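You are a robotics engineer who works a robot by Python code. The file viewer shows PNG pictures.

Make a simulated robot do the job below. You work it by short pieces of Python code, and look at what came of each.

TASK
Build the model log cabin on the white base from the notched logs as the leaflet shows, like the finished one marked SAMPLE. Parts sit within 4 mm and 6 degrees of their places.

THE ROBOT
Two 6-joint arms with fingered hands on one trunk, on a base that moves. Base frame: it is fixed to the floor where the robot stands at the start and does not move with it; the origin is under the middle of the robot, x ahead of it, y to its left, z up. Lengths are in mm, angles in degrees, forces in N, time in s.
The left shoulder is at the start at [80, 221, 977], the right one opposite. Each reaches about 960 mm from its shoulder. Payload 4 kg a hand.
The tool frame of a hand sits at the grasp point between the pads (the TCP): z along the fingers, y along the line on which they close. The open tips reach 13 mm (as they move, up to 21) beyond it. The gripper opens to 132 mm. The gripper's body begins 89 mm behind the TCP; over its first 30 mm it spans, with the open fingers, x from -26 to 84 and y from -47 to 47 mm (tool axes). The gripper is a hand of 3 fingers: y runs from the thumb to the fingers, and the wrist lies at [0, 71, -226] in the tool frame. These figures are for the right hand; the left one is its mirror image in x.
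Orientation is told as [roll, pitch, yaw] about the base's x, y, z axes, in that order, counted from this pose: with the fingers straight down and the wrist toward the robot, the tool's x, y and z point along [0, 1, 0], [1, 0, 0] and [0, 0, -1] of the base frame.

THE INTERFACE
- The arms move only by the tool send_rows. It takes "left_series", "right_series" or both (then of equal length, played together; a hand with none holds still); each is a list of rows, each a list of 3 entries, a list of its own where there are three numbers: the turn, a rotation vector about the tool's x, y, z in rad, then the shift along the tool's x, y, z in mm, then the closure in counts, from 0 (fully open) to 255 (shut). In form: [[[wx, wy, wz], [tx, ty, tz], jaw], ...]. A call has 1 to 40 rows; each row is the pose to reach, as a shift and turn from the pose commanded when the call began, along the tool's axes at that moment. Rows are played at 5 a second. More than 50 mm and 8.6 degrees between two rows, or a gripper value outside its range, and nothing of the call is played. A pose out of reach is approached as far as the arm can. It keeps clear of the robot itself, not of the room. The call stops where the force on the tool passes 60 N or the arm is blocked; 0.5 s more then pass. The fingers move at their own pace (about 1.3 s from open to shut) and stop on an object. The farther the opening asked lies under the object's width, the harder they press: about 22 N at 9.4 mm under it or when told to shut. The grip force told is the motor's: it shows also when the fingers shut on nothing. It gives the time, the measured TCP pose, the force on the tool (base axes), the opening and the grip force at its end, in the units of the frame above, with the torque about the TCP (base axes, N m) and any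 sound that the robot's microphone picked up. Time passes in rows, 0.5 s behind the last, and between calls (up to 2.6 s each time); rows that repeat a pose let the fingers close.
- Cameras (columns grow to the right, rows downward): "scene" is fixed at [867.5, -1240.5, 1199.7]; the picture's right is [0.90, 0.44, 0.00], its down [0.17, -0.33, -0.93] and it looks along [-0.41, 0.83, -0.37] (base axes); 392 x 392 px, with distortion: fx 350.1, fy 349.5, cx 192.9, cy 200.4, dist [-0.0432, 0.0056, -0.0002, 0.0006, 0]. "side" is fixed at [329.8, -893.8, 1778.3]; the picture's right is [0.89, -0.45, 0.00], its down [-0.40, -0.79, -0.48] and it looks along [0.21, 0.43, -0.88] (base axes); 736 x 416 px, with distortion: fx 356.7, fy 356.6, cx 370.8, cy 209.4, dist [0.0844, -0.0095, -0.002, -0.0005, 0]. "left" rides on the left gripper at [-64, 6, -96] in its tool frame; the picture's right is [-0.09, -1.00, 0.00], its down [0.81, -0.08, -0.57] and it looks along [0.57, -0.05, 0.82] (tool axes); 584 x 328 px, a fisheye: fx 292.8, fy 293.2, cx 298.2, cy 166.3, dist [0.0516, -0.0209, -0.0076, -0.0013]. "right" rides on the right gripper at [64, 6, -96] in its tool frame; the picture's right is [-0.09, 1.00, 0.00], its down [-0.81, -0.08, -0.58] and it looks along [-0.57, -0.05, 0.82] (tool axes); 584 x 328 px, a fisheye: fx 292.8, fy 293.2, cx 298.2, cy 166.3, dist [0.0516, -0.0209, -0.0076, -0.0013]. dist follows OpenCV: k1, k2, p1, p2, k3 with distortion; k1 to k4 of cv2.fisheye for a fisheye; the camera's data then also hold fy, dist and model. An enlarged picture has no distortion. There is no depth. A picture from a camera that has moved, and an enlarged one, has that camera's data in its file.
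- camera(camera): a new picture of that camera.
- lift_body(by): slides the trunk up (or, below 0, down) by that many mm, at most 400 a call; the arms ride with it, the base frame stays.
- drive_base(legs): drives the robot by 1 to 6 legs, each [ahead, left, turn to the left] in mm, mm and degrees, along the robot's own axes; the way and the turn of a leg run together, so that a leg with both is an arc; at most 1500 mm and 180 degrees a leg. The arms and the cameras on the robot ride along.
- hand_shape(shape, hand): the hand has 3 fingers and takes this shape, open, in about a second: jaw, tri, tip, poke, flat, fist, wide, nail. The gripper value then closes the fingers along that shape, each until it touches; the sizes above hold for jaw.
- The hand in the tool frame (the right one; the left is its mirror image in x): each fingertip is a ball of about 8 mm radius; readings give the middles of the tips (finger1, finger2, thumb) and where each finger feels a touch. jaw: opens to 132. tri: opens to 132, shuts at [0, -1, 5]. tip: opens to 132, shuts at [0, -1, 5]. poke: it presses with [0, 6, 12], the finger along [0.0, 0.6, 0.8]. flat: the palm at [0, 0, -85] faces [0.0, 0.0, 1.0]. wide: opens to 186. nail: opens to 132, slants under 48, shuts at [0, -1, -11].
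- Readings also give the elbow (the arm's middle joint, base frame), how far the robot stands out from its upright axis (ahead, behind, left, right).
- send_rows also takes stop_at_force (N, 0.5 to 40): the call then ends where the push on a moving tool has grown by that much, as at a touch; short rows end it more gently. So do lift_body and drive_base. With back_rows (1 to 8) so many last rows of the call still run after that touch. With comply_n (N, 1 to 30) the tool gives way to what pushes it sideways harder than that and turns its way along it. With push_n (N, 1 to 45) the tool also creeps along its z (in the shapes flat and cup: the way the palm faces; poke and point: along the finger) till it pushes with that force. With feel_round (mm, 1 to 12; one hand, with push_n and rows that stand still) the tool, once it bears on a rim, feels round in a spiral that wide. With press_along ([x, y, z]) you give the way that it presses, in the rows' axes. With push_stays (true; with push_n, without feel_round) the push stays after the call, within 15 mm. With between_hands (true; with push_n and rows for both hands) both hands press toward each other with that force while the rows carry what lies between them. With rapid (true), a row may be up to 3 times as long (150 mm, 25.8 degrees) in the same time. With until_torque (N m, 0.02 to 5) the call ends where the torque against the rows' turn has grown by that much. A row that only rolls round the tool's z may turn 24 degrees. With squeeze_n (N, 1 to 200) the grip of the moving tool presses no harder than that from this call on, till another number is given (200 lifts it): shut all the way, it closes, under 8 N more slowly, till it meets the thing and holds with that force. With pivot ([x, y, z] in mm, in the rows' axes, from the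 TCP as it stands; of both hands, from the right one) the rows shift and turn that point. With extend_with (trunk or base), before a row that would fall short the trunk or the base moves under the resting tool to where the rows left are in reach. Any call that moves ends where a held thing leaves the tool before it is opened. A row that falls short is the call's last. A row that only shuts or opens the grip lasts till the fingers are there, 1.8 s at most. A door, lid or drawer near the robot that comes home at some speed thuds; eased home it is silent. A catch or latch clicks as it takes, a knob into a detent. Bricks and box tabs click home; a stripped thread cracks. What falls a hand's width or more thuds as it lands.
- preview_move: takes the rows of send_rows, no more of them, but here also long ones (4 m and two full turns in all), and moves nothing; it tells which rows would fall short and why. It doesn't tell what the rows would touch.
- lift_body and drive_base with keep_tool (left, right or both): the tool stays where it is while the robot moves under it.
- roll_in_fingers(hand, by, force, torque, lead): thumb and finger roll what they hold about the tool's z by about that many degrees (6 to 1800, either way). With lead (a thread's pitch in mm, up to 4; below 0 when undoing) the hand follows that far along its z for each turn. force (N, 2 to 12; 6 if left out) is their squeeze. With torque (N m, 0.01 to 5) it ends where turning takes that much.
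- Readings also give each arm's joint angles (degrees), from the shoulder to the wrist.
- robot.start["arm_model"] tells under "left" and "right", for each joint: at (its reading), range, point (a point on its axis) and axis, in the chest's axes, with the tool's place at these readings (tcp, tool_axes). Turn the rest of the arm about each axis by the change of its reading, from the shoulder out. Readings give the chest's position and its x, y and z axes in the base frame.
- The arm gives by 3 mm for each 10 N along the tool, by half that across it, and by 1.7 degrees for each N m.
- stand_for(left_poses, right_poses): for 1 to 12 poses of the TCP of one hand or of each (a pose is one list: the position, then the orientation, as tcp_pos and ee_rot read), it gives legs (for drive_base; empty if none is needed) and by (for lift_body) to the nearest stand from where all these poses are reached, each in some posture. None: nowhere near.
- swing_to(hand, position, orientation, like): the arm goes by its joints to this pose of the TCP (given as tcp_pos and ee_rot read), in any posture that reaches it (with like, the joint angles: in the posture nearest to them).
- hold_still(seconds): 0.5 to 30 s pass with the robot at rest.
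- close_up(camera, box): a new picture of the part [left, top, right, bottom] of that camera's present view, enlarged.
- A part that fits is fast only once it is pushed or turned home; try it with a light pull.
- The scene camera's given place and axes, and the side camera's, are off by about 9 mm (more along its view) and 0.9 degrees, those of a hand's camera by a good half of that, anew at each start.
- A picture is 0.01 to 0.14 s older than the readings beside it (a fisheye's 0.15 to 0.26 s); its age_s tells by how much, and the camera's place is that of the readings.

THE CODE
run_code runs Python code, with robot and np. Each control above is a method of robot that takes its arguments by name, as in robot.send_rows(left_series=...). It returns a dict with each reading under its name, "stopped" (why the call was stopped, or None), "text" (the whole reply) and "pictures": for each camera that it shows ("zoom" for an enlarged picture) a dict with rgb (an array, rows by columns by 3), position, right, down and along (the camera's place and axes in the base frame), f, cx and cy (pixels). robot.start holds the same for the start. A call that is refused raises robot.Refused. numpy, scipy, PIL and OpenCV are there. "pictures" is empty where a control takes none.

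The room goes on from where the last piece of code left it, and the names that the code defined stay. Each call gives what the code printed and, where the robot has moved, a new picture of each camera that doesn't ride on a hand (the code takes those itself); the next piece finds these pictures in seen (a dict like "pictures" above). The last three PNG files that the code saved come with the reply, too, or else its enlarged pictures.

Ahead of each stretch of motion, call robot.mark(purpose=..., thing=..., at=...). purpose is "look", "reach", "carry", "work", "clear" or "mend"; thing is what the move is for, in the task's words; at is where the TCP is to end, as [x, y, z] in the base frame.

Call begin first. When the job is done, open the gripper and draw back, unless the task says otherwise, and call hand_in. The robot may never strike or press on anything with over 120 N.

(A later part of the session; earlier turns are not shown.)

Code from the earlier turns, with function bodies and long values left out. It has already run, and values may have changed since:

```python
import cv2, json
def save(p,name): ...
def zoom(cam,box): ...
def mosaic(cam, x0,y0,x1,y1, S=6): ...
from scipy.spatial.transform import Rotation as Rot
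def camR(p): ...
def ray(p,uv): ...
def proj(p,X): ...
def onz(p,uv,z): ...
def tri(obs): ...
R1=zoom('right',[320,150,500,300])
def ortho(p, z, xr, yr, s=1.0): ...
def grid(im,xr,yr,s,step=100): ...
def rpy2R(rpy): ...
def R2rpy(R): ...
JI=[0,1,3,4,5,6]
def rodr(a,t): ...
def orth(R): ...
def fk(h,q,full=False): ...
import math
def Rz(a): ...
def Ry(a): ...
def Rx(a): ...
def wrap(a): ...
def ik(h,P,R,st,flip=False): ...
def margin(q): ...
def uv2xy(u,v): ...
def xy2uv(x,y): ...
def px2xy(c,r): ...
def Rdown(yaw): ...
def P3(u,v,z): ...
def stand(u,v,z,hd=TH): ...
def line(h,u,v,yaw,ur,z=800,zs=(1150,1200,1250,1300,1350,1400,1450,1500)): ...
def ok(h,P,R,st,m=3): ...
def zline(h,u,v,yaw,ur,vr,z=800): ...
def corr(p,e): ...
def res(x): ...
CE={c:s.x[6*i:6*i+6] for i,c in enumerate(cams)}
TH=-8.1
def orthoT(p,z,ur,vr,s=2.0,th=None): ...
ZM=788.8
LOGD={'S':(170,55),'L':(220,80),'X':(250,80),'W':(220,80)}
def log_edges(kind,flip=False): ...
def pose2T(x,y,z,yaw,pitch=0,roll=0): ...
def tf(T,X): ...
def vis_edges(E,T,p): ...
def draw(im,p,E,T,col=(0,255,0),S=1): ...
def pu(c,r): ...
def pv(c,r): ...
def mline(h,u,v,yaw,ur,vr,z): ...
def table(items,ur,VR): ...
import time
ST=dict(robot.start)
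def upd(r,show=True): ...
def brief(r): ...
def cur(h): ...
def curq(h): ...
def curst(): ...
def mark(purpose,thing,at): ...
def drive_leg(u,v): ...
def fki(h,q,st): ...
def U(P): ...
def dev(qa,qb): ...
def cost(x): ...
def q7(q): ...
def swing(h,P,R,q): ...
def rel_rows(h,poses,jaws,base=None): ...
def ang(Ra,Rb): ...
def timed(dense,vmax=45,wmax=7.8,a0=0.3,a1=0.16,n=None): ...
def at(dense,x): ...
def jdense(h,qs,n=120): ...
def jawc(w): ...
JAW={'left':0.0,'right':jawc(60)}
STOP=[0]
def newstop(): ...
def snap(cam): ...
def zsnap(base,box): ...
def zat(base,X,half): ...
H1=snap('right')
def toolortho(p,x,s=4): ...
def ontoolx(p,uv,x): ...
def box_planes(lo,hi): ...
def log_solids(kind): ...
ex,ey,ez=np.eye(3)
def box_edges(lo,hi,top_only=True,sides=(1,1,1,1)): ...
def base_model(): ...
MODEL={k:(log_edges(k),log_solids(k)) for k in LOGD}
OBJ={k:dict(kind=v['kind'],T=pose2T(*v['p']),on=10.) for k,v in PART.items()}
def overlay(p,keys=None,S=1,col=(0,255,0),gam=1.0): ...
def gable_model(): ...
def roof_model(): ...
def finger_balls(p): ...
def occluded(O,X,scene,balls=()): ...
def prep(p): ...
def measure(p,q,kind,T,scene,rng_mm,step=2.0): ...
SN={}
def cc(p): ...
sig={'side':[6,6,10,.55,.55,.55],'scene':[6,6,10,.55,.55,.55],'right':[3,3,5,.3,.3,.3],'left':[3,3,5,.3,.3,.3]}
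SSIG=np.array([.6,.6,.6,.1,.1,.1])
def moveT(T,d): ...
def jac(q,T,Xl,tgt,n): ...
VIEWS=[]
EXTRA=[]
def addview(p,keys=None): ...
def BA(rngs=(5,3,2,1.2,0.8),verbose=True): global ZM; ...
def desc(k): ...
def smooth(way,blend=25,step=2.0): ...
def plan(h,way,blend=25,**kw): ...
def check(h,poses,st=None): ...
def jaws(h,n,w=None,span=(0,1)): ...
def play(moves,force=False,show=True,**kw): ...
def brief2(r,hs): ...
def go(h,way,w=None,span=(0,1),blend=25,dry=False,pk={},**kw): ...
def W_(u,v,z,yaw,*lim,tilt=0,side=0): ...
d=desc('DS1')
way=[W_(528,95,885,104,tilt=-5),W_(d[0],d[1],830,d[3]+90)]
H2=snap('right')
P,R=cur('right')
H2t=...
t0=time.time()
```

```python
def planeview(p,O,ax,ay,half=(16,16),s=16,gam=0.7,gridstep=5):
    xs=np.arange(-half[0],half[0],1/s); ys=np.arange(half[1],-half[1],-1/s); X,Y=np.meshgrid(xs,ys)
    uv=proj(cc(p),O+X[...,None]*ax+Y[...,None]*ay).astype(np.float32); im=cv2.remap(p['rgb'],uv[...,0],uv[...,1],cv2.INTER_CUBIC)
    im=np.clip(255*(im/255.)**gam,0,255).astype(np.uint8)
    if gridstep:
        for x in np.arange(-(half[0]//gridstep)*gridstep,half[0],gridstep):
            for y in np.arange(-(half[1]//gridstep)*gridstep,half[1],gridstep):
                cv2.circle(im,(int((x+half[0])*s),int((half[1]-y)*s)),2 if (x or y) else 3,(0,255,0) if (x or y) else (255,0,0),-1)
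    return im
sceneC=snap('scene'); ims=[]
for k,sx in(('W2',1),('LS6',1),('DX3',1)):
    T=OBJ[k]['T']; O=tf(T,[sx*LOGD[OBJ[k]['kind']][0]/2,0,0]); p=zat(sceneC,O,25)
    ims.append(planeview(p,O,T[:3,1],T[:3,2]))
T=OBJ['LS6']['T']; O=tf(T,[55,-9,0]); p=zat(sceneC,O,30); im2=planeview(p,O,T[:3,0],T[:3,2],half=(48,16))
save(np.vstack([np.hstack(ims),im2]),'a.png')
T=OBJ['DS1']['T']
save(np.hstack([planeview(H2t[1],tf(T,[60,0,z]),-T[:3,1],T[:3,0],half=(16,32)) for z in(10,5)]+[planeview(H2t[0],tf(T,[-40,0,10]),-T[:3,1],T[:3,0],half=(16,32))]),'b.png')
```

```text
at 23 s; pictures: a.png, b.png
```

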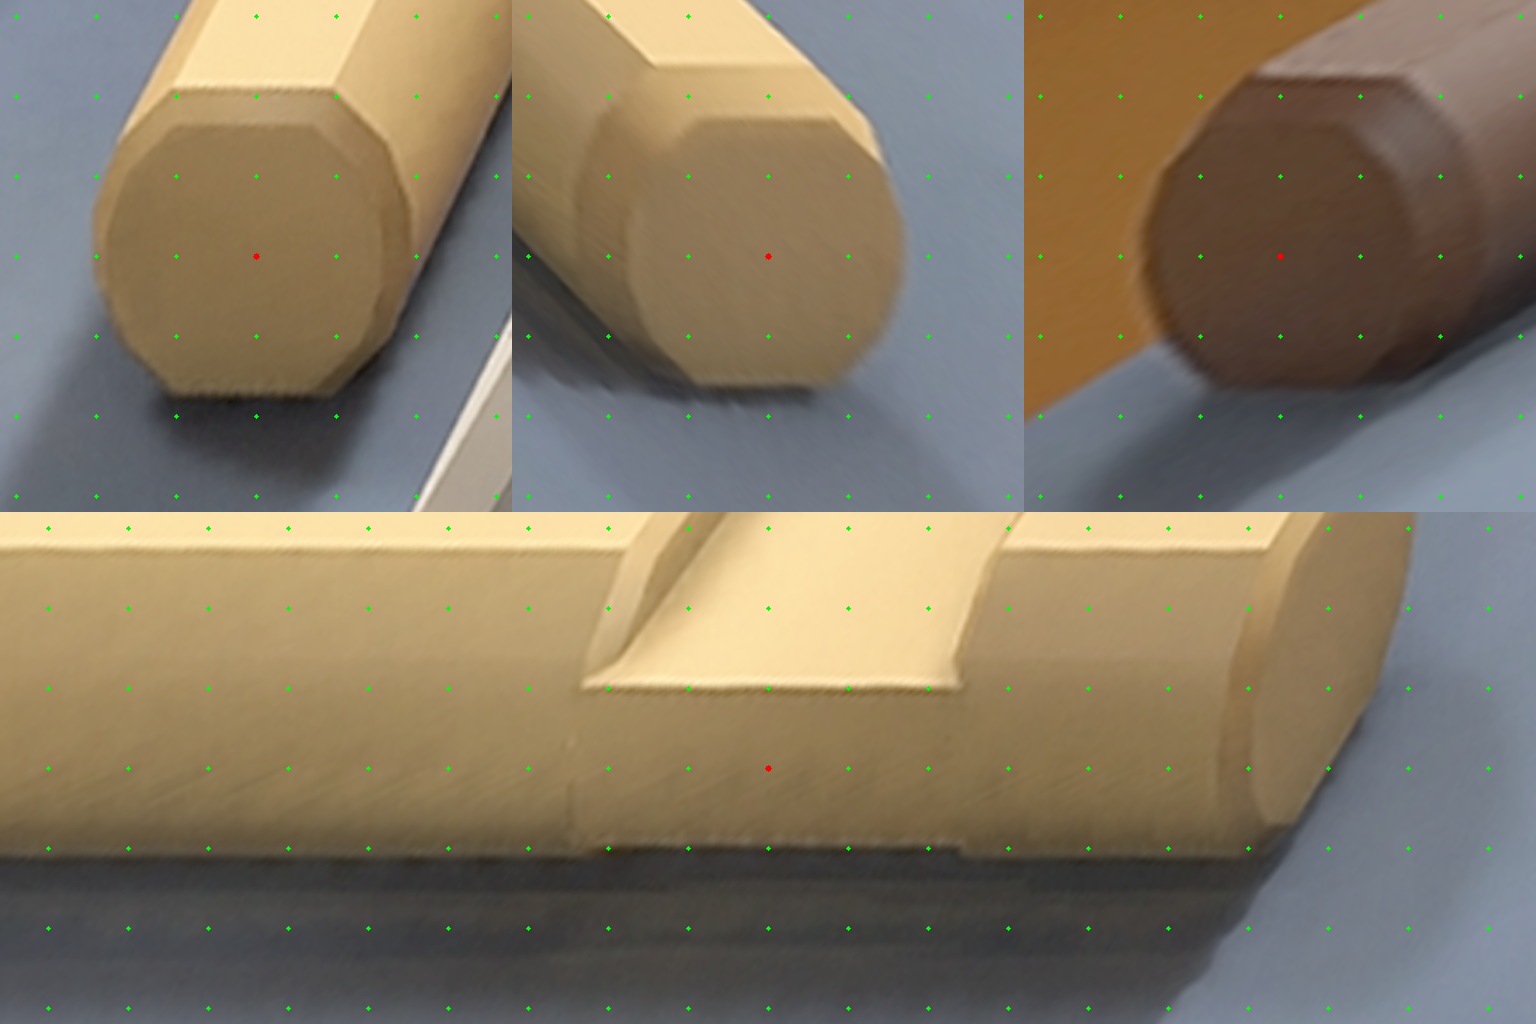

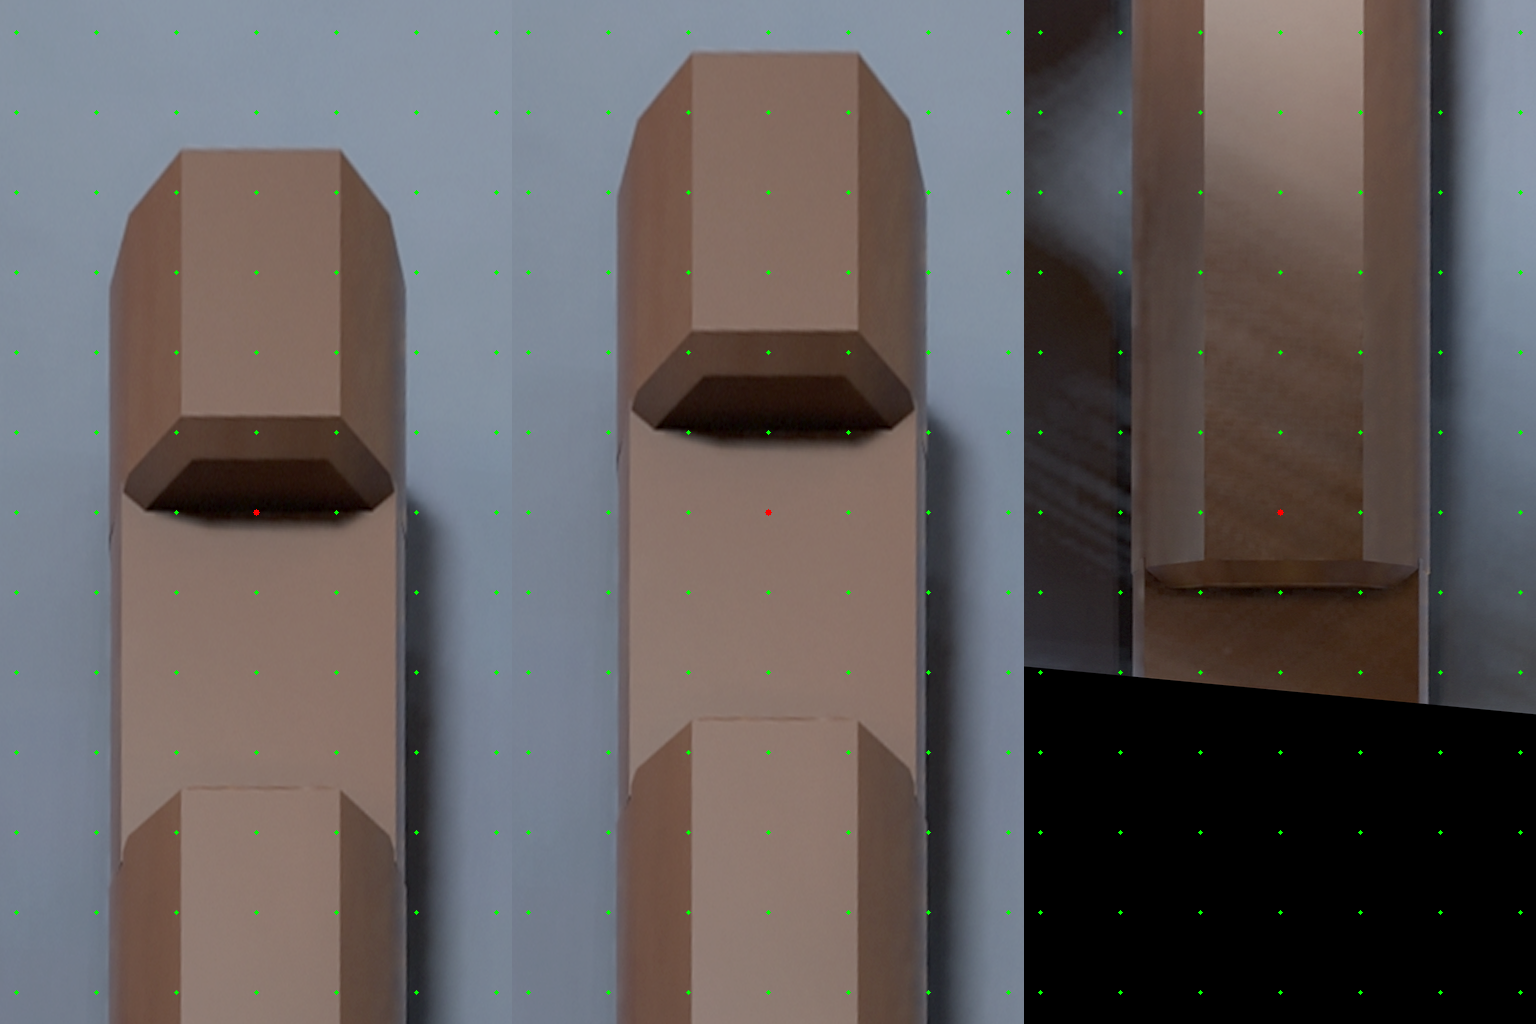

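```python
SEC=np.array([(10,0),(8.7,5.75),(5,10),(-5,10),(-8.7,5.75),(-10,0),(-8.7,-5.75),(-5,-10),(5,-10),(8.7,-5.75)],float)
NF=[]
for i in range(10):
    t=SEC[(i+1)%10]-SEC[i]; NF.append(np.array([0,t[1],-t[0]])/np.linalg.norm(t))
MO=11.75; CH=1.45; WCUT=(9.,52.,3.)
def log_edges(kind):
    Lg,nc=LOGD[kind]; h=Lg/2; E=[]; A=lambda *a: np.array(a,float)
    spans=[(-h+CH,-nc-MO),(-nc+MO,nc-MO),(nc+MO,h-CH)]
    for i in range(10):
        y,z=SEC[i]; sp=spans
        if kind=='W' and z>0: sp=[spans[0],(-nc+MO,WCUT[0]-2),(WCUT[1]+3,nc-MO),spans[2]]
        for s in sp: E.append((A(s[0],y,z),A(s[1],y,z),NF[i-1],NF[i],abs(z)<9))
    stations=[(-h+CH,-1),(-nc-MO,1),(-nc+MO,-1),(nc-MO,1),(nc+MO,-1),(h-CH,1)]
    for j,(x,sx) in enumerate(stations):
        for i in range(10):
            if j not in(0,5) and i not in(1,2,3,6,7,8): continue
            p,q=SEC[i],SEC[(i+1)%10]; nch=(NF[i]+A(sx,0,0))/2**.5; k=(10-CH)/10
            E.append((A(x,*p),A(x,*q),NF[i],nch,False))
            if j in(0,5): E.append((A(sx*h,*(p*k)),A(sx*h,*(q*k)),A(sx,0,0),nch,False))
    for sx in(-1,1):
        for sy in(-1,1):
            for sz in(-1,1): E.append((A(sx*nc-9,sy*8.87,sz*5),A(sx*nc+9,sy*8.87,sz*5),ez*sz,A(0,sy*.975,sz*.22),False))
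    return E
def log_solids(kind):
    Lg,nc=LOGD[kind]; h=Lg/2-1; oc=[(NF[i],NF[i][1:]@SEC[i]) for i in range(10)]
    seg=lambda a,b,extra=[]: oc+[(ex,b),(-ex,-a)]+extra
    return [seg(-h,-nc-MO+.5),seg(-nc+MO-.5,nc-MO+.5),seg(nc+MO-.5,h),seg(-h,h,[(ez,5.),(-ez,5.)])]
def vis_edges(E,T,p):
    o=T[:3,:3].T@(np.array(p['position'])-T[:3,3]); out=[]
    for e in E:
        d=o-(e[0]+e[1])/2; d=d/math.sqrt(d@d); a,b=d@e[2],d@e[3]
        if max(a,b)>0.02 and not(len(e)>4 and e[4] and min(a,b)>0.02): out.append((e[0],e[1]))
    return out
for k in LOGD: MODEL[k]=(log_edges(k),log_solids(k))
def remeasure(p,rg):
    q=cc(p); scene=[(OBJ[k]['kind'],p.get('Ts',{}).get(k,OBJ[k]['T'])) for k in p['objs']]; p['M']=[]
    for k in p['objs']:
        if OBJ[k].get('skip'): continue
        m=measure(p,q,OBJ[k]['kind'],OBJ[k]['T'],scene,rg)
        if m is not None: p['M'].append((p,k,m))
def BA(rngs=(2,1.2,0.8),redo=None,verbose=True):
    global ZM
    for rg in rngs:
        for p in (VIEWS if redo is None else redo): remeasure(p,rg)
        M=[m for p in VIEWS for m in p['M']]
        idx={}; n=0
        for c in CE: idx[c]=n; n+=6
        for p,k,m in M:
            key=(p.get('stop'),p['cam'])
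            if p['cam'] in('left','right') and key not in idx: idx[key]=n; n+=6; SN.setdefault(key,np.zeros(6))
            if k not in idx: idx[k]=n; n+=6
        iz=n; n+=1
        for it in range(2):
            A=np.zeros((n,n)); b=np.zeros(n); allr={}
            def prior(ii,J,r): 
                J=np.atleast_2d(J); A[np.ix_(ii,ii)]+=J.T@J; b[ii]-=J.T@np.atleast_1d(r)
            qs={id(p):cc(p) for p in VIEWS}
            for p,k,(Xl,tgt,nn,sc,gs) in M:
                r,Jc,Jo=jac(qs[id(p)],OBJ[k]['T'],Xl,tgt,nn); sg=np.hypot(0.7,0.15*sc)
                w=1/(1+(r/(sg*max(1,rg*0.7)))**2)/sg**2*min(1,12/len(r))**0.7
                ii=list(range(idx[p['cam']],idx[p['cam']]+6))+list(range(idx[k],idx[k]+6)); J=np.c_[Jc,Jo]
                key=(p.get('stop'),p['cam'])
                if key in idx: ii+=list(range(idx[key],idx[key]+6)); J=np.c_[J,Jc]
                prior(ii,J*np.sqrt(w)[:,None],r*np.sqrt(w)); allr.setdefault(p['cam'],[]).append(r/sc)
            for c in CE: prior(list(range(idx[c],idx[c]+6)),np.diag(1/np.array(sig[c])),CE[c]/sig[c])
            for key in idx:
                i=idx[key]
                if isinstance(key,tuple): prior(list(range(i,i+6)),np.diag(1/SSIG),SN[key]/SSIG)
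                elif key in OBJ:
                    T=OBJ[key]['T']; zax=T[:3,2]*np.sign(T[2,2]); ts=OBJ[key].get('ts',0.03)
                    prior([i+3,i+4],np.eye(2)/ts,np.degrees([-zax[1],zax[0]])/ts)
                    if OBJ[key]['on'] is not None: prior([i+2,iz],np.array([1,-1])/0.1,(T[2,3]-ZM-OBJ[key]['on'])/0.1)
                    prior(list(range(i,i+6)),np.eye(6)/8,np.zeros(6))
            for f in EXTRA: f(prior,idx,iz)
            d=np.linalg.solve(A+1e-6*np.eye(n),b)
            for key,i in idx.items():
                if isinstance(key,tuple): SN[key]=SN[key]+d[i:i+6]
                elif key in CE: CE[key]=CE[key]+d[i:i+6]
                else: OBJ[key]['T']=moveT(OBJ[key]['T'],d[i:i+6])
            ZM+=d[iz]
    sd=np.sqrt(np.diag(np.linalg.inv(A+1e-6*np.eye(n))))
    with np.printoptions(precision=2):
        print('ZM',round(ZM,2),'+-',round(sd[iz],2),'median mm',{c:round(float(np.median(np.abs(np.concatenate(v)))),2) for c,v in allr.items()})
        for c in (CE if verbose else ('left','right')): print(c,CE[c],sd[idx[c]:idx[c]+6])
        for key in list(SN)[-(12 if verbose else 1):]: print(key,SN[key])
        print('base',desc('base'),sd[idx['base']:idx['base']+6])
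t0=time.time(); BA((2,1.2,0.8,0.8)); print(time.time()-t0)
print(desc('DS1'))
save(np.vstack([np.hstack([overlay(p,gam=0.7) for p in H2t[:3]]),np.hstack([overlay(p,gam=0.7) for p in H2t[3:6]])]),'a.png')
```

```text
ZM 790.9 +- 1.62 median mm {'side': 0.13, 'scene': 0.17, 'right': 0.13}
side [-1.35 -9.84  2.7   0.02 -0.16  0.67] [1.22 1.07 1.48 0.02 0.05 0.08]
scene [-1.19  7.37  7.48  0.73 -0.74 -0.17] [1.92 1.53 0.78 0.01 0.08 0.03]
right [-1.65  2.97  2.4   0.23  0.43  0.1 ] [0.52 1.03 1.39 0.06 0.08 0.09]
left [0. 0. 0. 0. 0. 0.] [3.  3.  5.  0.3 0.3 0.3]
(1, 'right') [ 0.06 -0.37  0.4   0.07  0.02  0.03]
(0, 'right') [-0.07  0.08 -0.08 -0.02  0.02  0.02]
(2, 'right') [-0.06  0.41 -0.28 -0.02  0.01 -0.04]
base [ 640.68 -188.94  802.75   -0.2 ] [0.57 0.64 1.62 0.02 0.02 0.09]
31.54351568222046
[518.8 149.1 800.9  -4.3]
at 23 s; pictures: a.png
```

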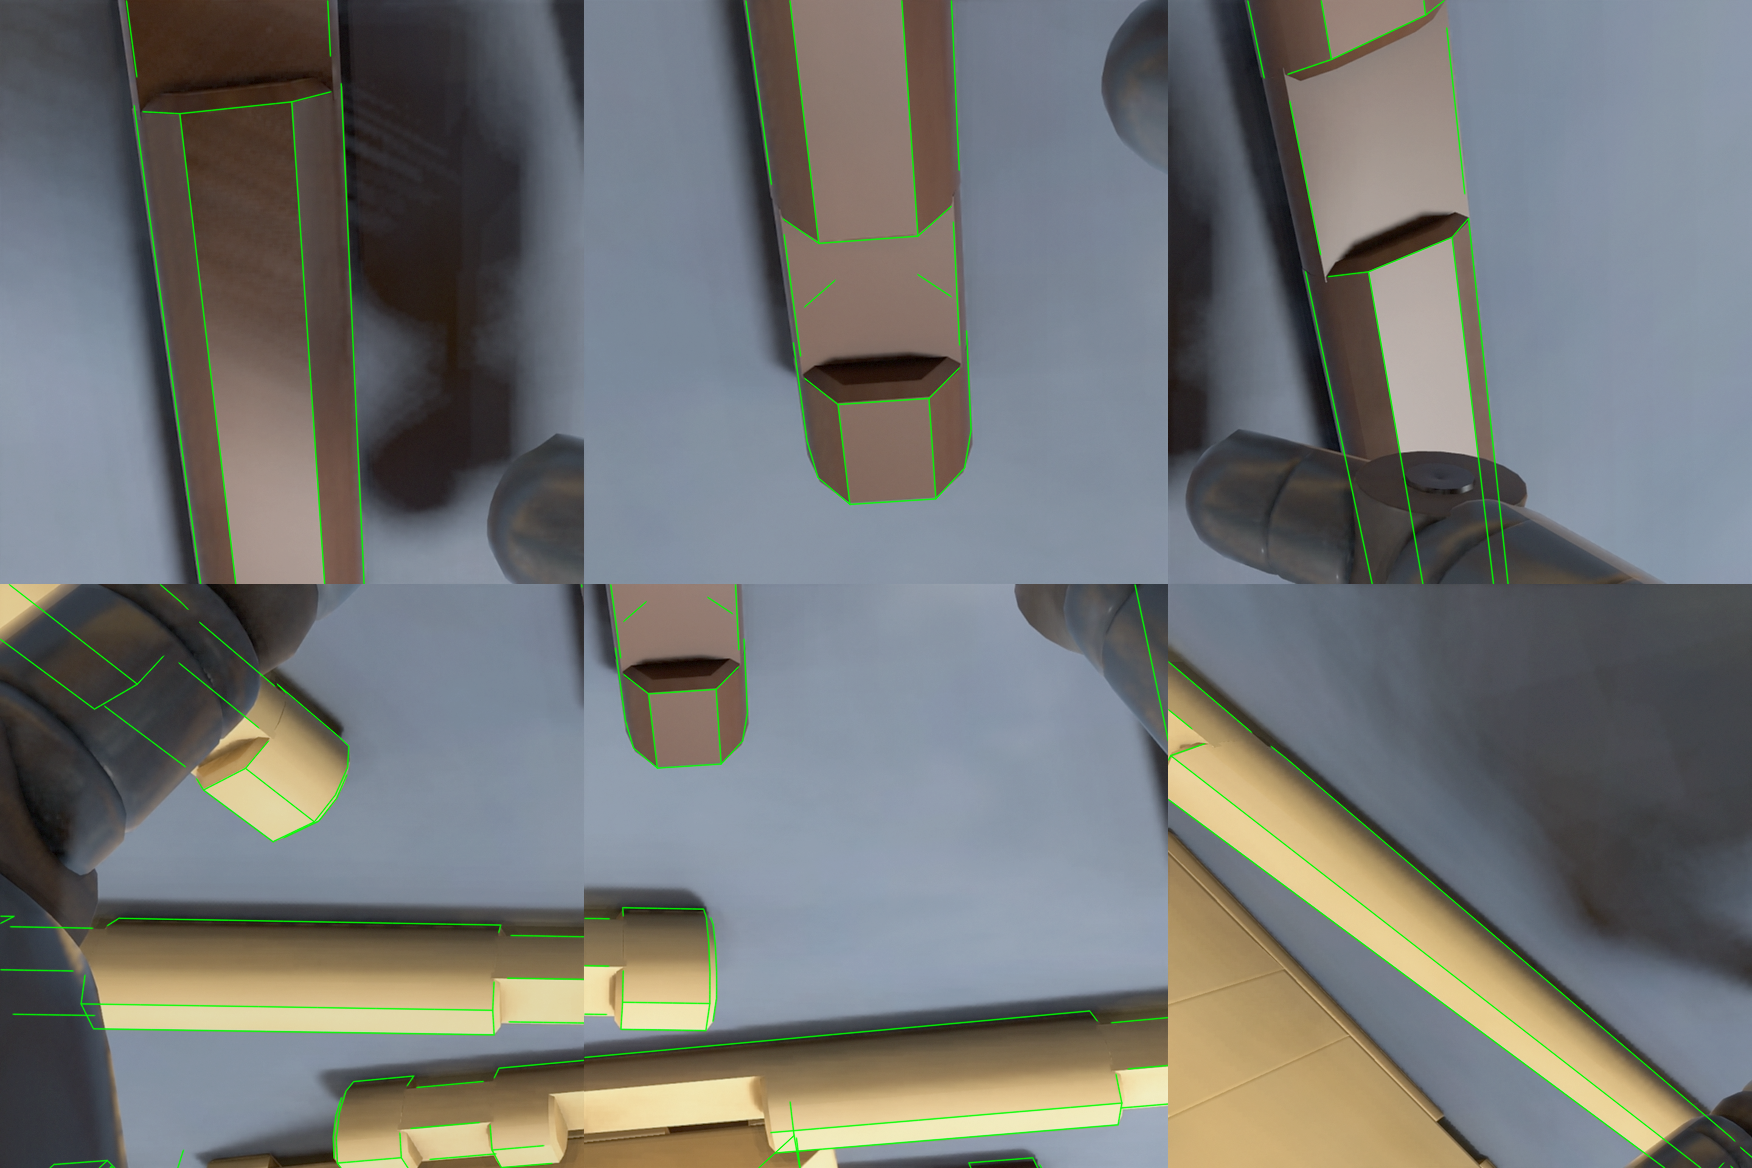

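```python
def drawball(im,q,c,r,col=(255,0,0)):
    d=c-q['position']; Ln=np.linalg.norm(d); d/=Ln; a=np.cross(d,[0.3,0.5,0.1]); a/=np.linalg.norm(a); b=np.cross(d,a)
    t=np.linspace(0,2*np.pi,60); k=np.sqrt(1-(r/Ln)**2)
    uv=proj(q,c-d*r*r/Ln+r*k*(np.cos(t)[:,None]*a+np.sin(t)[:,None]*b))
    cv2.polylines(im,[np.round(uv*16).astype(np.int32)],False,col,1,cv2.LINE_AA,4)
def camtcp(p):
    """TCP pose that goes with the picture's camera pose (nominal mount)"""
    s=1 if p['cam']=='right' else -1
    Rc=camR(p).T@MOUNT[p['cam']][1].T
    return np.array(p['position'])-Rc@MOUNT[p['cam']][0],Rc
ms=[(p['tcp'][1].T@(p['position']-p['tcp'][0]),p['tcp'][1].T@camR(p).T) for p in (R1,H1,H2)]
with np.printoptions(precision=3): print(ms)
P,R=cur('right'); tipsN=np.array([[12,29.2,5],[-12,29.2,5],[0,-31,4.]])
ims=[]
for t in H2['tips']:
    c=R@t+P; p=zat(H2,c,50); im=np.clip(255*(p['rgb']/255.)**0.6,0,255).astype(np.uint8); drawball(im,cc(p),c,8); ims.append(im)
sceneC=snap('scene'); sideC=snap('side')
p=zat(sceneC,P,20); im=p['rgb'].copy()
for t in H2['tips']: drawball(im,cc(p),R@t+P,8)
p2=zat(sideC,P,30); im2=p2['rgb'].copy()
for t in H2['tips']: drawball(im2,cc(p2),R@t+P,8)
save(np.vstack([np.hstack(ims),np.hstack([cv2.resize(im,(584,584)),cv2.resize(im2,(1168,660))[38:622]])]),'a.png')
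```

```text
[(array([ 63. ,   6.5, -96.3]), array([[-0.093, -0.814, -0.573],
       [ 0.996, -0.074, -0.055],
       [ 0.002, -0.576,  0.817]])), (array([ 62.126,   5.572, -98.69 ]), array([[-0.091, -0.815, -0.572],
       [ 0.996, -0.074, -0.053],
       [ 0.001, -0.574,  0.819]])), (array([ 62.18 ,   5.69 , -95.831]), array([[-0.095, -0.813, -0.575],
       [ 0.995, -0.079, -0.053],
       [-0.003, -0.577,  0.816]]))]
at 23 s; pictures: a.png
```

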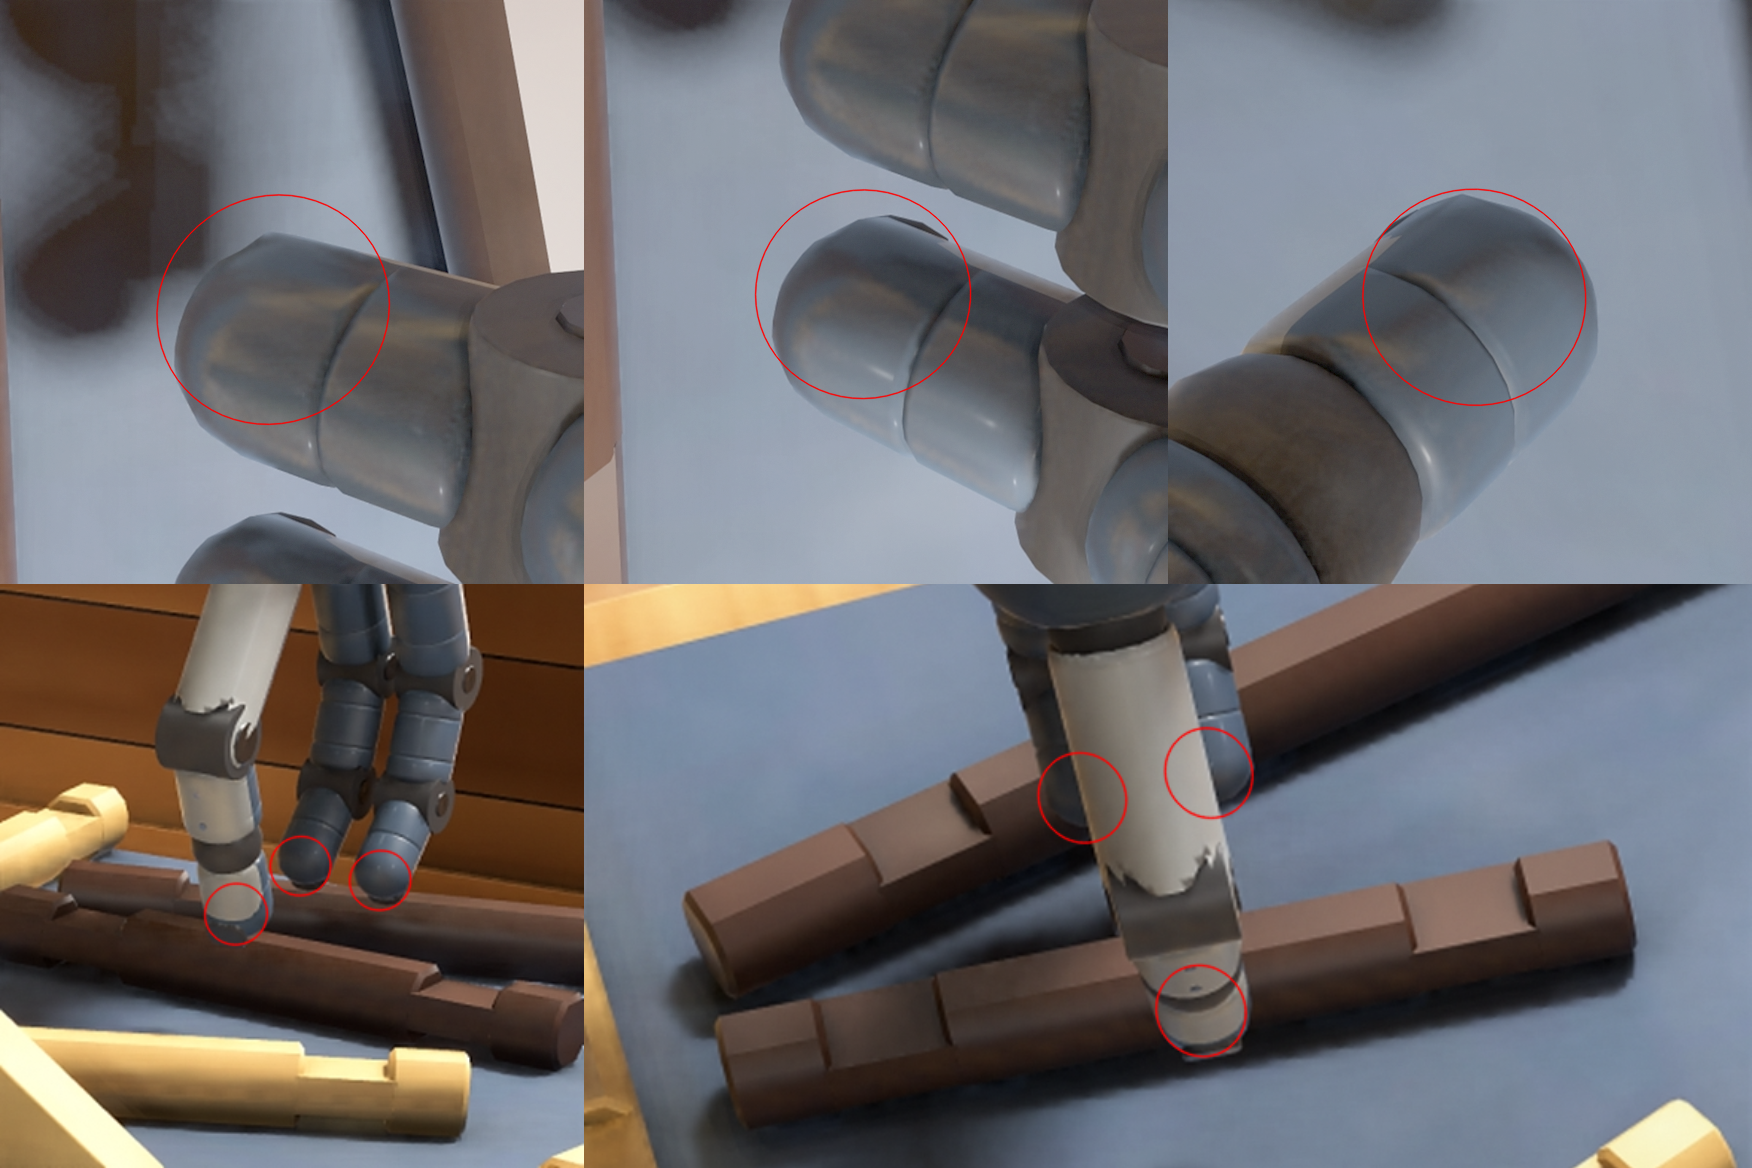

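```python
MS={'right':[m for m in ms],'left':[]}
pL=robot.start['pictures']['left']; PL=np.array(robot.start['left_tcp_pos']); RL=rpy2R(robot.start['left_ee_rot'])
MS['left'].append((RL.T@(pL['position']-PL),RL.T@camR(pL).T))
MOUNT={}
def upd_mount():
    Mx=np.diag([-1,1,1.])
    tr=[t for t,r in MS['right']]+[Mx@t for t,r in MS['left']]+[np.array([63.8,5.9,-96.1])]*4
    rr=[r for t,r in MS['right']]+[Mx@r@Mx for t,r in MS['left']]
    t=np.median(tr,0); r=orth(np.mean(rr,0))
    MOUNT['right']=(t,r); MOUNT['left']=(Mx@t,Mx@r@Mx)
upd_mount(); print(MOUNT, MS['left'])
EST={}
def cur(h):
    if h in EST and EST[h][0]==STOP[0]: return EST[h][1],EST[h][2]
    return np.array(ST[h+'_tcp_pos'],float),rpy2R(ST[h+'_ee_rot'])
def look(h,wait=1.0):
    time.sleep(wait)
    p=robot.camera(camera=h)['pictures'][h]; p['cam']=h; p['stop']=STOP[0]; p['tips']=np.array(ST[h+'_fingertips'])
    P,R=np.array(ST[h+'_tcp_pos'],float),rpy2R(ST[h+'_ee_rot'])
    if wait>0: MS[h].append((R.T@(p['position']-P),R.T@camR(p).T)); upd_mount()
    p['tcp']=camtcp(p); EST[h]=(STOP[0],)+p['tcp']
    with np.printoptions(precision=2): print(h,'by camera',U(p['tcp'][0]),R2rpy(p['tcp'][1])-[0,0,TH],'minus reading',U(p['tcp'][0]-P))
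    return p
H2b=look('right',0)
def grasp_pose(k,yaw,off=0.,dz=0.,lat=0.):
    """TCP for a log: hand yaw (table frame) nearest to yaw; off along the log's own x"""
    T=OBJ[k]['T']; a=desc(k)[3]+90; a+=180*round((yaw-a)/180); R=Rdown(a+TH)
    return tf(T,[off,0,0])+[0,0,4.7+dz]+R[:,1]*(0.7+lat),R
def grip(h,G,w=None,sq=12,lim=10.,**kw):
    ps=plan(h,[(G[0],G[1],lim)],a0=0.5,a1=0.3); check(h,ps); js=jaws(h,len(ps),w,(0,0.7))
    r=play({h:(ps+[ps[-1]]*2,js+[js[-1],255.])},squeeze_n=sq,**kw); print(ST[h+'_fingertips']); return r
G=grasp_pose('DS1',86); print(U(G[0]))
r=grip('right',G,w=34)
H3=look('right'); 
save(overlay(H3,['DS1'],S=2),'a.png')
```

```text
{'right': (array([ 63.6,   5.9, -96.1]), array([[-0.1, -0.8, -0.6],
       [ 1. , -0.1, -0.1],
       [ 0. , -0.6,  0.8]])), 'left': (array([-63.6,   5.9, -96.1]), array([[-0.1,  0.8,  0.6],
       [-1. , -0.1, -0.1],
       [-0. , -0.6,  0.8]]))} [(array([-63.4,   5.2, -96.1]), array([[-0.1,  0.8,  0.6],
       [-1. , -0.1, -0.1],
       [-0. , -0.6,  0.8]]))]
right by camera [522.7  147.61 828.77] [-0.14  0.16 85.54] minus reading [ 1.64 -0.28 -0.13]
[518.9 149.8 805.6]
right: 5 rows, min margin 2.3 at row 0, last 6.0, min elbow 52, max joint step 2
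t=25.9 stopped=None chest z 1461.4
 r uvz=[517.7 151.  805.5] rpy=[ 0.   0.3 85.7] F=[0.3, -0.4, -0.1] w=18.0 g=11.5 q=[ -47.2   25.4   53.1  -25.4 -109.8  -40.4]
 left_mean force: [0.08, 0.12, -0.08]
 right_mean force: [-0.08, 0.27, 0.19]
 right_touch: [[12.2, 8.7, 5.7], [-10.8, 9.0, 5.9], [-0.2, -10.1, 4.6]]
 right joints allow a turn about the tool's z of: [220.0, -130.0]
[[11.7, 14.6, 5.2], [-11.2, 14.0, 4.4], [0.0, -17.1, 2.8]]
right by camera [517.21 150.9  806.4 ] [ 0.02  0.23 85.65] minus reading [-0.47 -0.15  0.9 ]
at 26 s; pictures: scene, side, a.png
```

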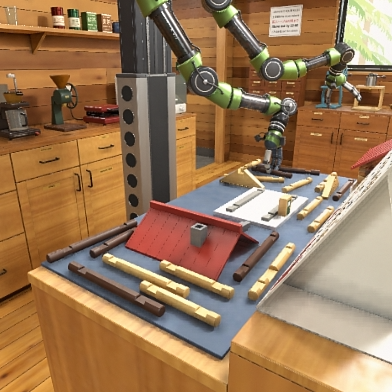

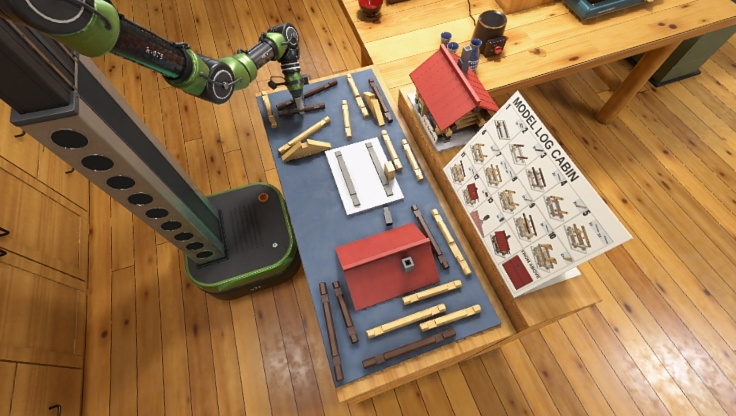

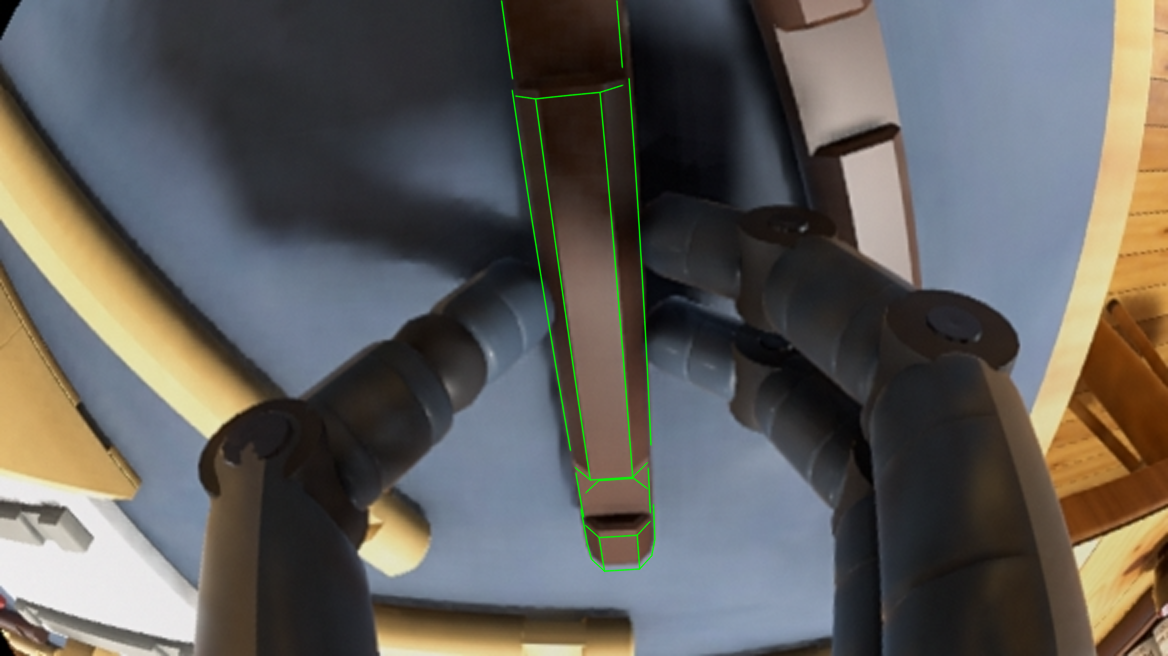

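```python
CMD={}
def T4(P,R):
    T=np.eye(4); T[:3,:3]=R; T[:3,3]=P; return T
def cmd_from_preview(h):
    r=robot.preview_move(**{h+'_series':[[[0,0,0],[0,0,0],float(JAW[h])]]})
    tips=np.array(r[h+' fingertips at the last pose, as now bent (base frame)']); R=cur(h)[1]
    return tips.mean(0)-R@np.array(ST[h+'_fingertips']).mean(0)
print('commanded by preview',U(cmd_from_preview('right')))
def tiles(p,T,pts,half=60):
    out=[zat(p,tf(T,x),half) for x in pts]; return [t for t in out if t is not None]
def logtiles(p,T,kind):
    """zoomed pictures along the part of a log that the camera sees"""
    Lg=LOGD[kind][0]; xs=np.linspace(-Lg/2,Lg/2,60); X=tf(T,np.c_[xs,0*xs,0*xs+8]); uv=proj(cc(p),X)
    k=(uv[:,0]>5)&(uv[:,0]<579)&(uv[:,1]>5)&(uv[:,1]<323)
    if k.sum()<3: return []
    uv=uv[k]; Ln=np.linalg.norm(uv[-1]-uv[0]); n=max(1,int(np.ceil(Ln/105))); out=[]
    for f in (np.linspace(0,1,2*n+1)[1::2]):
        c=uv[0]+(uv[-1]-uv[0])*f; hf=max(50,Ln/n/2+14); c=np.clip(c,hf,[584-hf,328-hf]); out.append(zsnap(p,[c[0]-hf,c[1]-hf,c[0]+hf,c[1]+hf]))
    return out
def fit_obj(pics,kind,T,rngs=(3,2,1.2,0.7,0.5),psig=(3,3,3,3,3,3),others=(),verbose=True):
    T0=T.copy(); ps=np.array(psig,float); R0_=T0[:3,:3]
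    for rg in rngs:
        M=[(cc(p),measure(p,cc(p),kind,T,[(kind,T)]+list(others),rg)) for p in pics]; M=[(q,m) for q,m in M if m is not None]
        for it in range(2):
            e=np.r_[R0_.T@(T[:3,3]-T0[:3,3]),np.degrees(R0_.T@Rot.from_matrix(T[:3,:3]@R0_.T).as_rotvec())]
            Jp=np.kron(np.eye(2),R0_.T)/ps[:,None]; A=Jp.T@Jp; b=-Jp.T@(e/ps); rr=[]
            for q,(Xl,tgt,nn,sc,gs) in M:
                r,Jc,Jo=jac(q,T,Xl,tgt,nn); sg=np.hypot(0.7,0.15*sc); w=1/(1+(r/(sg*max(1,rg*0.8)))**2)/sg**2*min(1,25/len(r))**0.6
                A+=Jo.T@(Jo*w[:,None]); b-=Jo.T@(w*r); rr.append(r/sc)
            T=moveT(T,np.linalg.solve(A,b))
    rr=np.concatenate(rr); B=np.kron(np.eye(2),R0_.T); sd=np.sqrt(np.diag(B@np.linalg.inv(A)@B.T))
    e=np.r_[R0_.T@(T[:3,3]-T0[:3,3]),np.degrees(R0_.T@Rot.from_matrix(T[:3,:3]@R0_.T).as_rotvec())]
    if verbose:
        with np.printoptions(precision=2): print(' fit',kind,'n',len(rr),'med',round(float(np.median(np.abs(rr))),2),'change',e,'sd',sd)
    return T
def show(pics,items,name='a.png',gam=0.7,cols=3,size=584):
    ims=[]
    for p in pics:
        im=np.clip(255*(p['rgb']/255.)**gam,0,255).astype(np.uint8)
        for i,(kind,T) in enumerate(items): draw(im,cc(p),MODEL[kind][0],T,(0,255,0) if i==0 else (255,0,255))
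        ims.append(cv2.resize(im,(size,size),interpolation=cv2.INTER_AREA))
    cols=min(cols,len(ims))
    while len(ims)%cols: ims.append(ims[0]*0)
    save(np.vstack([np.hstack(ims[i:i+cols]) for i in range(0,len(ims),cols)]),name)
HELD={}
def inhand(h,k,p,T=None,**kw):
    Tt=T4(*p['tcp']); T=Tt@HELD[h][1] if T is None else T; kind=OBJ[k]['kind']
    pics=logtiles(p,T,kind); T=fit_obj(pics,kind,T,**kw); HELD[h]=(k,np.linalg.inv(Tt)@T); H=HELD[h][1]
    with np.printoptions(precision=2): print(' in hand: centre',H[:3,3],'axis',H[:3,0]*57.3,'up',H[:3,2]*57.3)
    return T,pics
OBJ['DS1']['live']=False
T,pics=inhand('right','DS1',H3,OBJ['DS1']['T'])
def slot(x,y,z,yaw): return OBJ['base']['T']@pose2T(x,y,z,yaw)
def place_pose(h,Tg,dz=0.):
    Tt=Tg@np.linalg.inv(HELD[h][1]); return Tt[:3,3]+[0,0,dz],Tt[:3,:3]
Tg=slot(0,80,10,0); Pp=place_pose('right',Tg,22); print(U(Pp[0]),R2rpy(Pp[1]))
P=U(cur('right')[0])
way=[W_(P[0]+2,P[1],832,86.5,20),W_(610,100,858,92),W_(640,-60,858,91),Pp]
ps=go('right',way,dry=True,blend=40)
```

```text
commanded by preview [517.5 151.3 806.8]
 fit S n 174 med 0.08 change [-1.45  0.46  0.61 -0.49  0.81 -0.33] sd [0.11 0.03 0.23 0.24 0.15 0.03]
 in hand: centre [-0.28 -1.15  4.88] axis [-57.29  -0.26   0.79] up [ -0.79   0.26 -57.29]
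[ 640.6 -107.8  839.6] [-0.8 -0.2 82. ]
right: 13 rows, min margin 2.3 at row 2, last 18.2, min elbow 53, max joint step 6
every row is in reach
at 26 s; pictures: scene, side, 232_zoom.png, 233_zoom.png, 234_zoom.png
```

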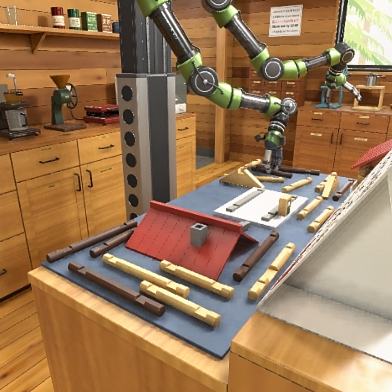

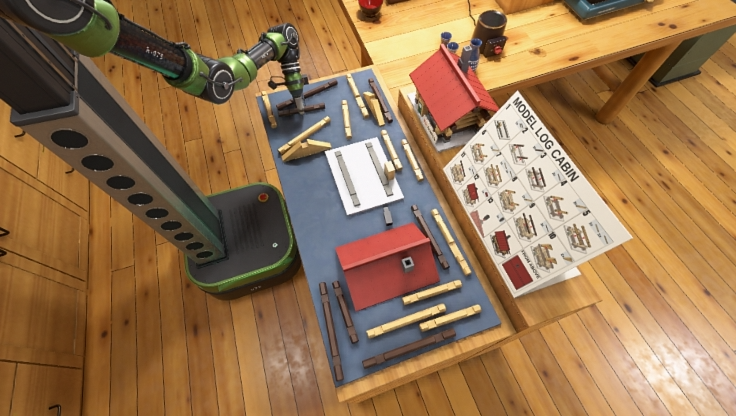

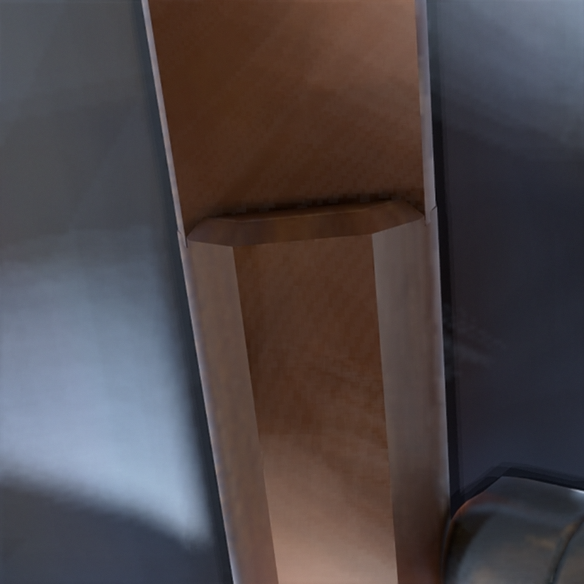

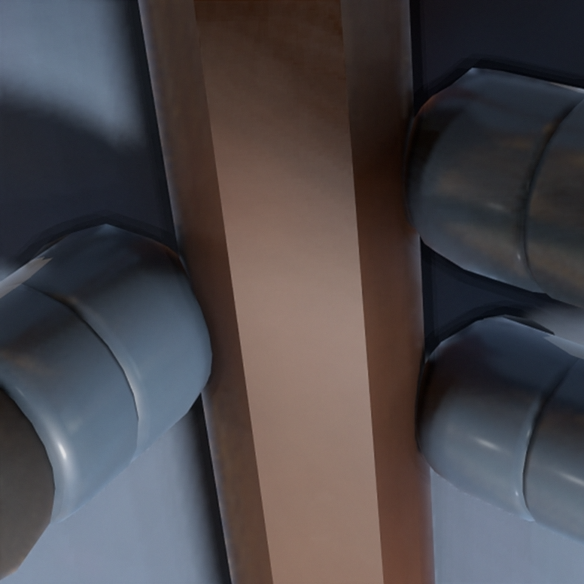

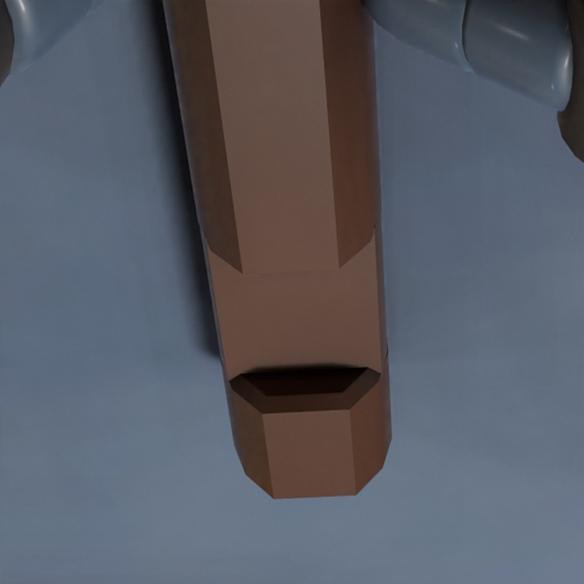

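```python
def stations(pics,T,kind):
    out={}
    for p in pics:
        q=cc(p); m=measure(p,q,kind,T,[(kind,T)],1.2,step=1.0)
        if m is None: continue
        Xl,tgt,nn,sc,gs=m; r,Jc,Jo=jac(q,T,Xl,tgt,nn); gx=Jo[:,:3]@T[:3,0]; gy=Jo[:,:3]@T[:3,1]
        for x,ri,a,b in zip(Xl,r,gx,gy):
            if abs(a)>abs(b)*0.6: out.setdefault(('x',round(x[0],1),'top' if x[2]>9.9 else 'side'),[]).append(-ri/a)
            else: out.setdefault(('y',round(x[1],1),round(x[2],1),int(np.floor(x[0]/45))),[]).append(-ri/b)
    for k in sorted(out,key=str):
        if len(out[k])>3: print(k,len(out[k]),round(float(np.median(out[k])),2),end=' | ')
    print()
for pp in (pics,H2t[:2]):
    T1_=fit_obj(pp,'S',OBJ['DS1']['T'],psig=(3,3,3,.01,.01,3)); stations(pp,T1_,'S')
T1_=fit_obj(H2t[:2],'S',OBJ['DS1']['T'])
show(pics,[('S',fit_obj(pics,'S',OBJ['DS1']['T'],psig=(3,3,3,.01,.01,3)))])
```

```text
fit S n 172 med 0.08 change [-1.02  0.46 -0.36 -0.    0.   -0.27] sd [0.08 0.02 0.13 0.01 0.01 0.03]
('x', np.float64(-43.2), 'side') 10 0.06 | ('x', np.float64(-43.2), 'top') 10 0.02 | ('x', np.float64(43.2), 'side') 10 -0.24 | ('x', np.float64(66.8), 'side') 5 -0.19 | ('x', np.float64(66.8), 'top') 10 -0.6 | ('x', np.float64(83.6), 'top') 10 -0.63 | ('y', np.float64(-10.0), np.float64(0.0), -1) 20 -0.27 | ('y', np.float64(-10.0), np.float64(0.0), 0) 19 -0.27 | ('y', np.float64(-10.0), np.float64(0.0), 1) 16 -0.2 | ('y', np.float64(-5.0), np.float64(10.0), -1) 22 0.02 | ('y', np.float64(-5.0), np.float64(10.0), 0) 23 0.02 | ('y', np.float64(-5.0), np.float64(10.0), 1) 16 0.01 | ('y', np.float64(-8.9), np.float64(5.0), -2) 12 -0.08 | ('y', np.float64(-8.9), np.float64(5.0), 1) 18 -0.54 | ('y', np.float64(10.0), np.float64(0.0), -1) 12 0.17 | ('y', np.float64(10.0), np.float64(0.0), 0) 13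 0.11 | ('y', np.float64(10.0), np.float64(0.0), 1) 16 0.09 | ('y', np.float64(5.0), np.float64(10.0), -1) 23 -0.01 | ('y', np.float64(5.0), np.float64(10.0), 0) 22 -0.0 | ('y', np.float64(5.0), np.float64(10.0), 1) 16 -0.01 | ('y', np.float64(8.9), np.float64(5.0), -2) 10 0.16 | ('y', np.float64(8.9), np.float64(5.0), 1) 18 0.14 | 
 fit S n 152 med 0.09 change [ 0.05 -0.01 -0.05 -0.    0.    0.01] sd [0.08 0.03 0.12 0.01 0.01 0.03]
('x', np.float64(-43.2), 'side') 10 0.04 | ('x', np.float64(-43.2), 'top') 10 0.02 | ('x', np.float64(43.2), 'side') 10 -0.03 | ('x', np.float64(43.2), 'top') 10 -0.35 | ('x', np.float64(66.8), 'side') 10 0.06 | ('x', np.float64(66.8), 'top') 10 -0.25 | ('x', np.float64(83.6), 'side') 10 0.14 | ('x', np.float64(83.6), 'top') 10 -0.18 | ('y', np.float64(-10.0), np.float64(0.0), -1) 17 -0.25 | ('y', np.float64(-10.0), np.float64(0.0), 0) 12 -0.25 | ('y', np.float64(-10.0), np.float64(0.0), 1) 16 -0.18 | ('y', np.float64(-5.0), np.float64(10.0), -1) 17 0.01 | ('y', np.float64(-5.0), np.float64(10.0), 0) 12 -0.0 | ('y', np.float64(-5.0), np.float64(10.0), 1) 16 0.0 | ('y', np.float64(-8.9), np.float64(5.0), -2) 5 -0.12 | ('y', np.float64(-8.9), np.float64(5.0), 1) 18 -0.14 | ('y', np.float64(10.0), np.float64(0.0), -1) 17 0.12 | ('y', np.float64(10.0), np.float64(0.0), 0) 12 0.08 | ('y', np.float64(10.0), np.float64(0.0), 1) 16 0.08 | ('y', np.float64(5.0), np.float64(10.0), -1) 17 0.0 | ('y', np.float64(5.0), np.float64(10.0), 0) 13 0.01 | ('y', np.float64(5.0), np.float64(10.0), 1) 16 0.0 | ('y', np.float64(8.9), np.float64(5.0), -2) 4 0.88 | ('y', np.float64(8.9), np.float64(5.0), 1) 18 0.14 | 
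 fit S n 152 med 0.08 change [-0.22 -0.04  0.88 -0.33  0.67 -0.  ] sd [0.12 0.04 0.32 0.29 0.22 0.03]
 fit S n 172 med 0.08 change [-1.02  0.46 -0.36 -0.    0.   -0.27] sd [0.08 0.02 0.13 0.01 0.01 0.03]
at 26 s; pictures: a.png
```

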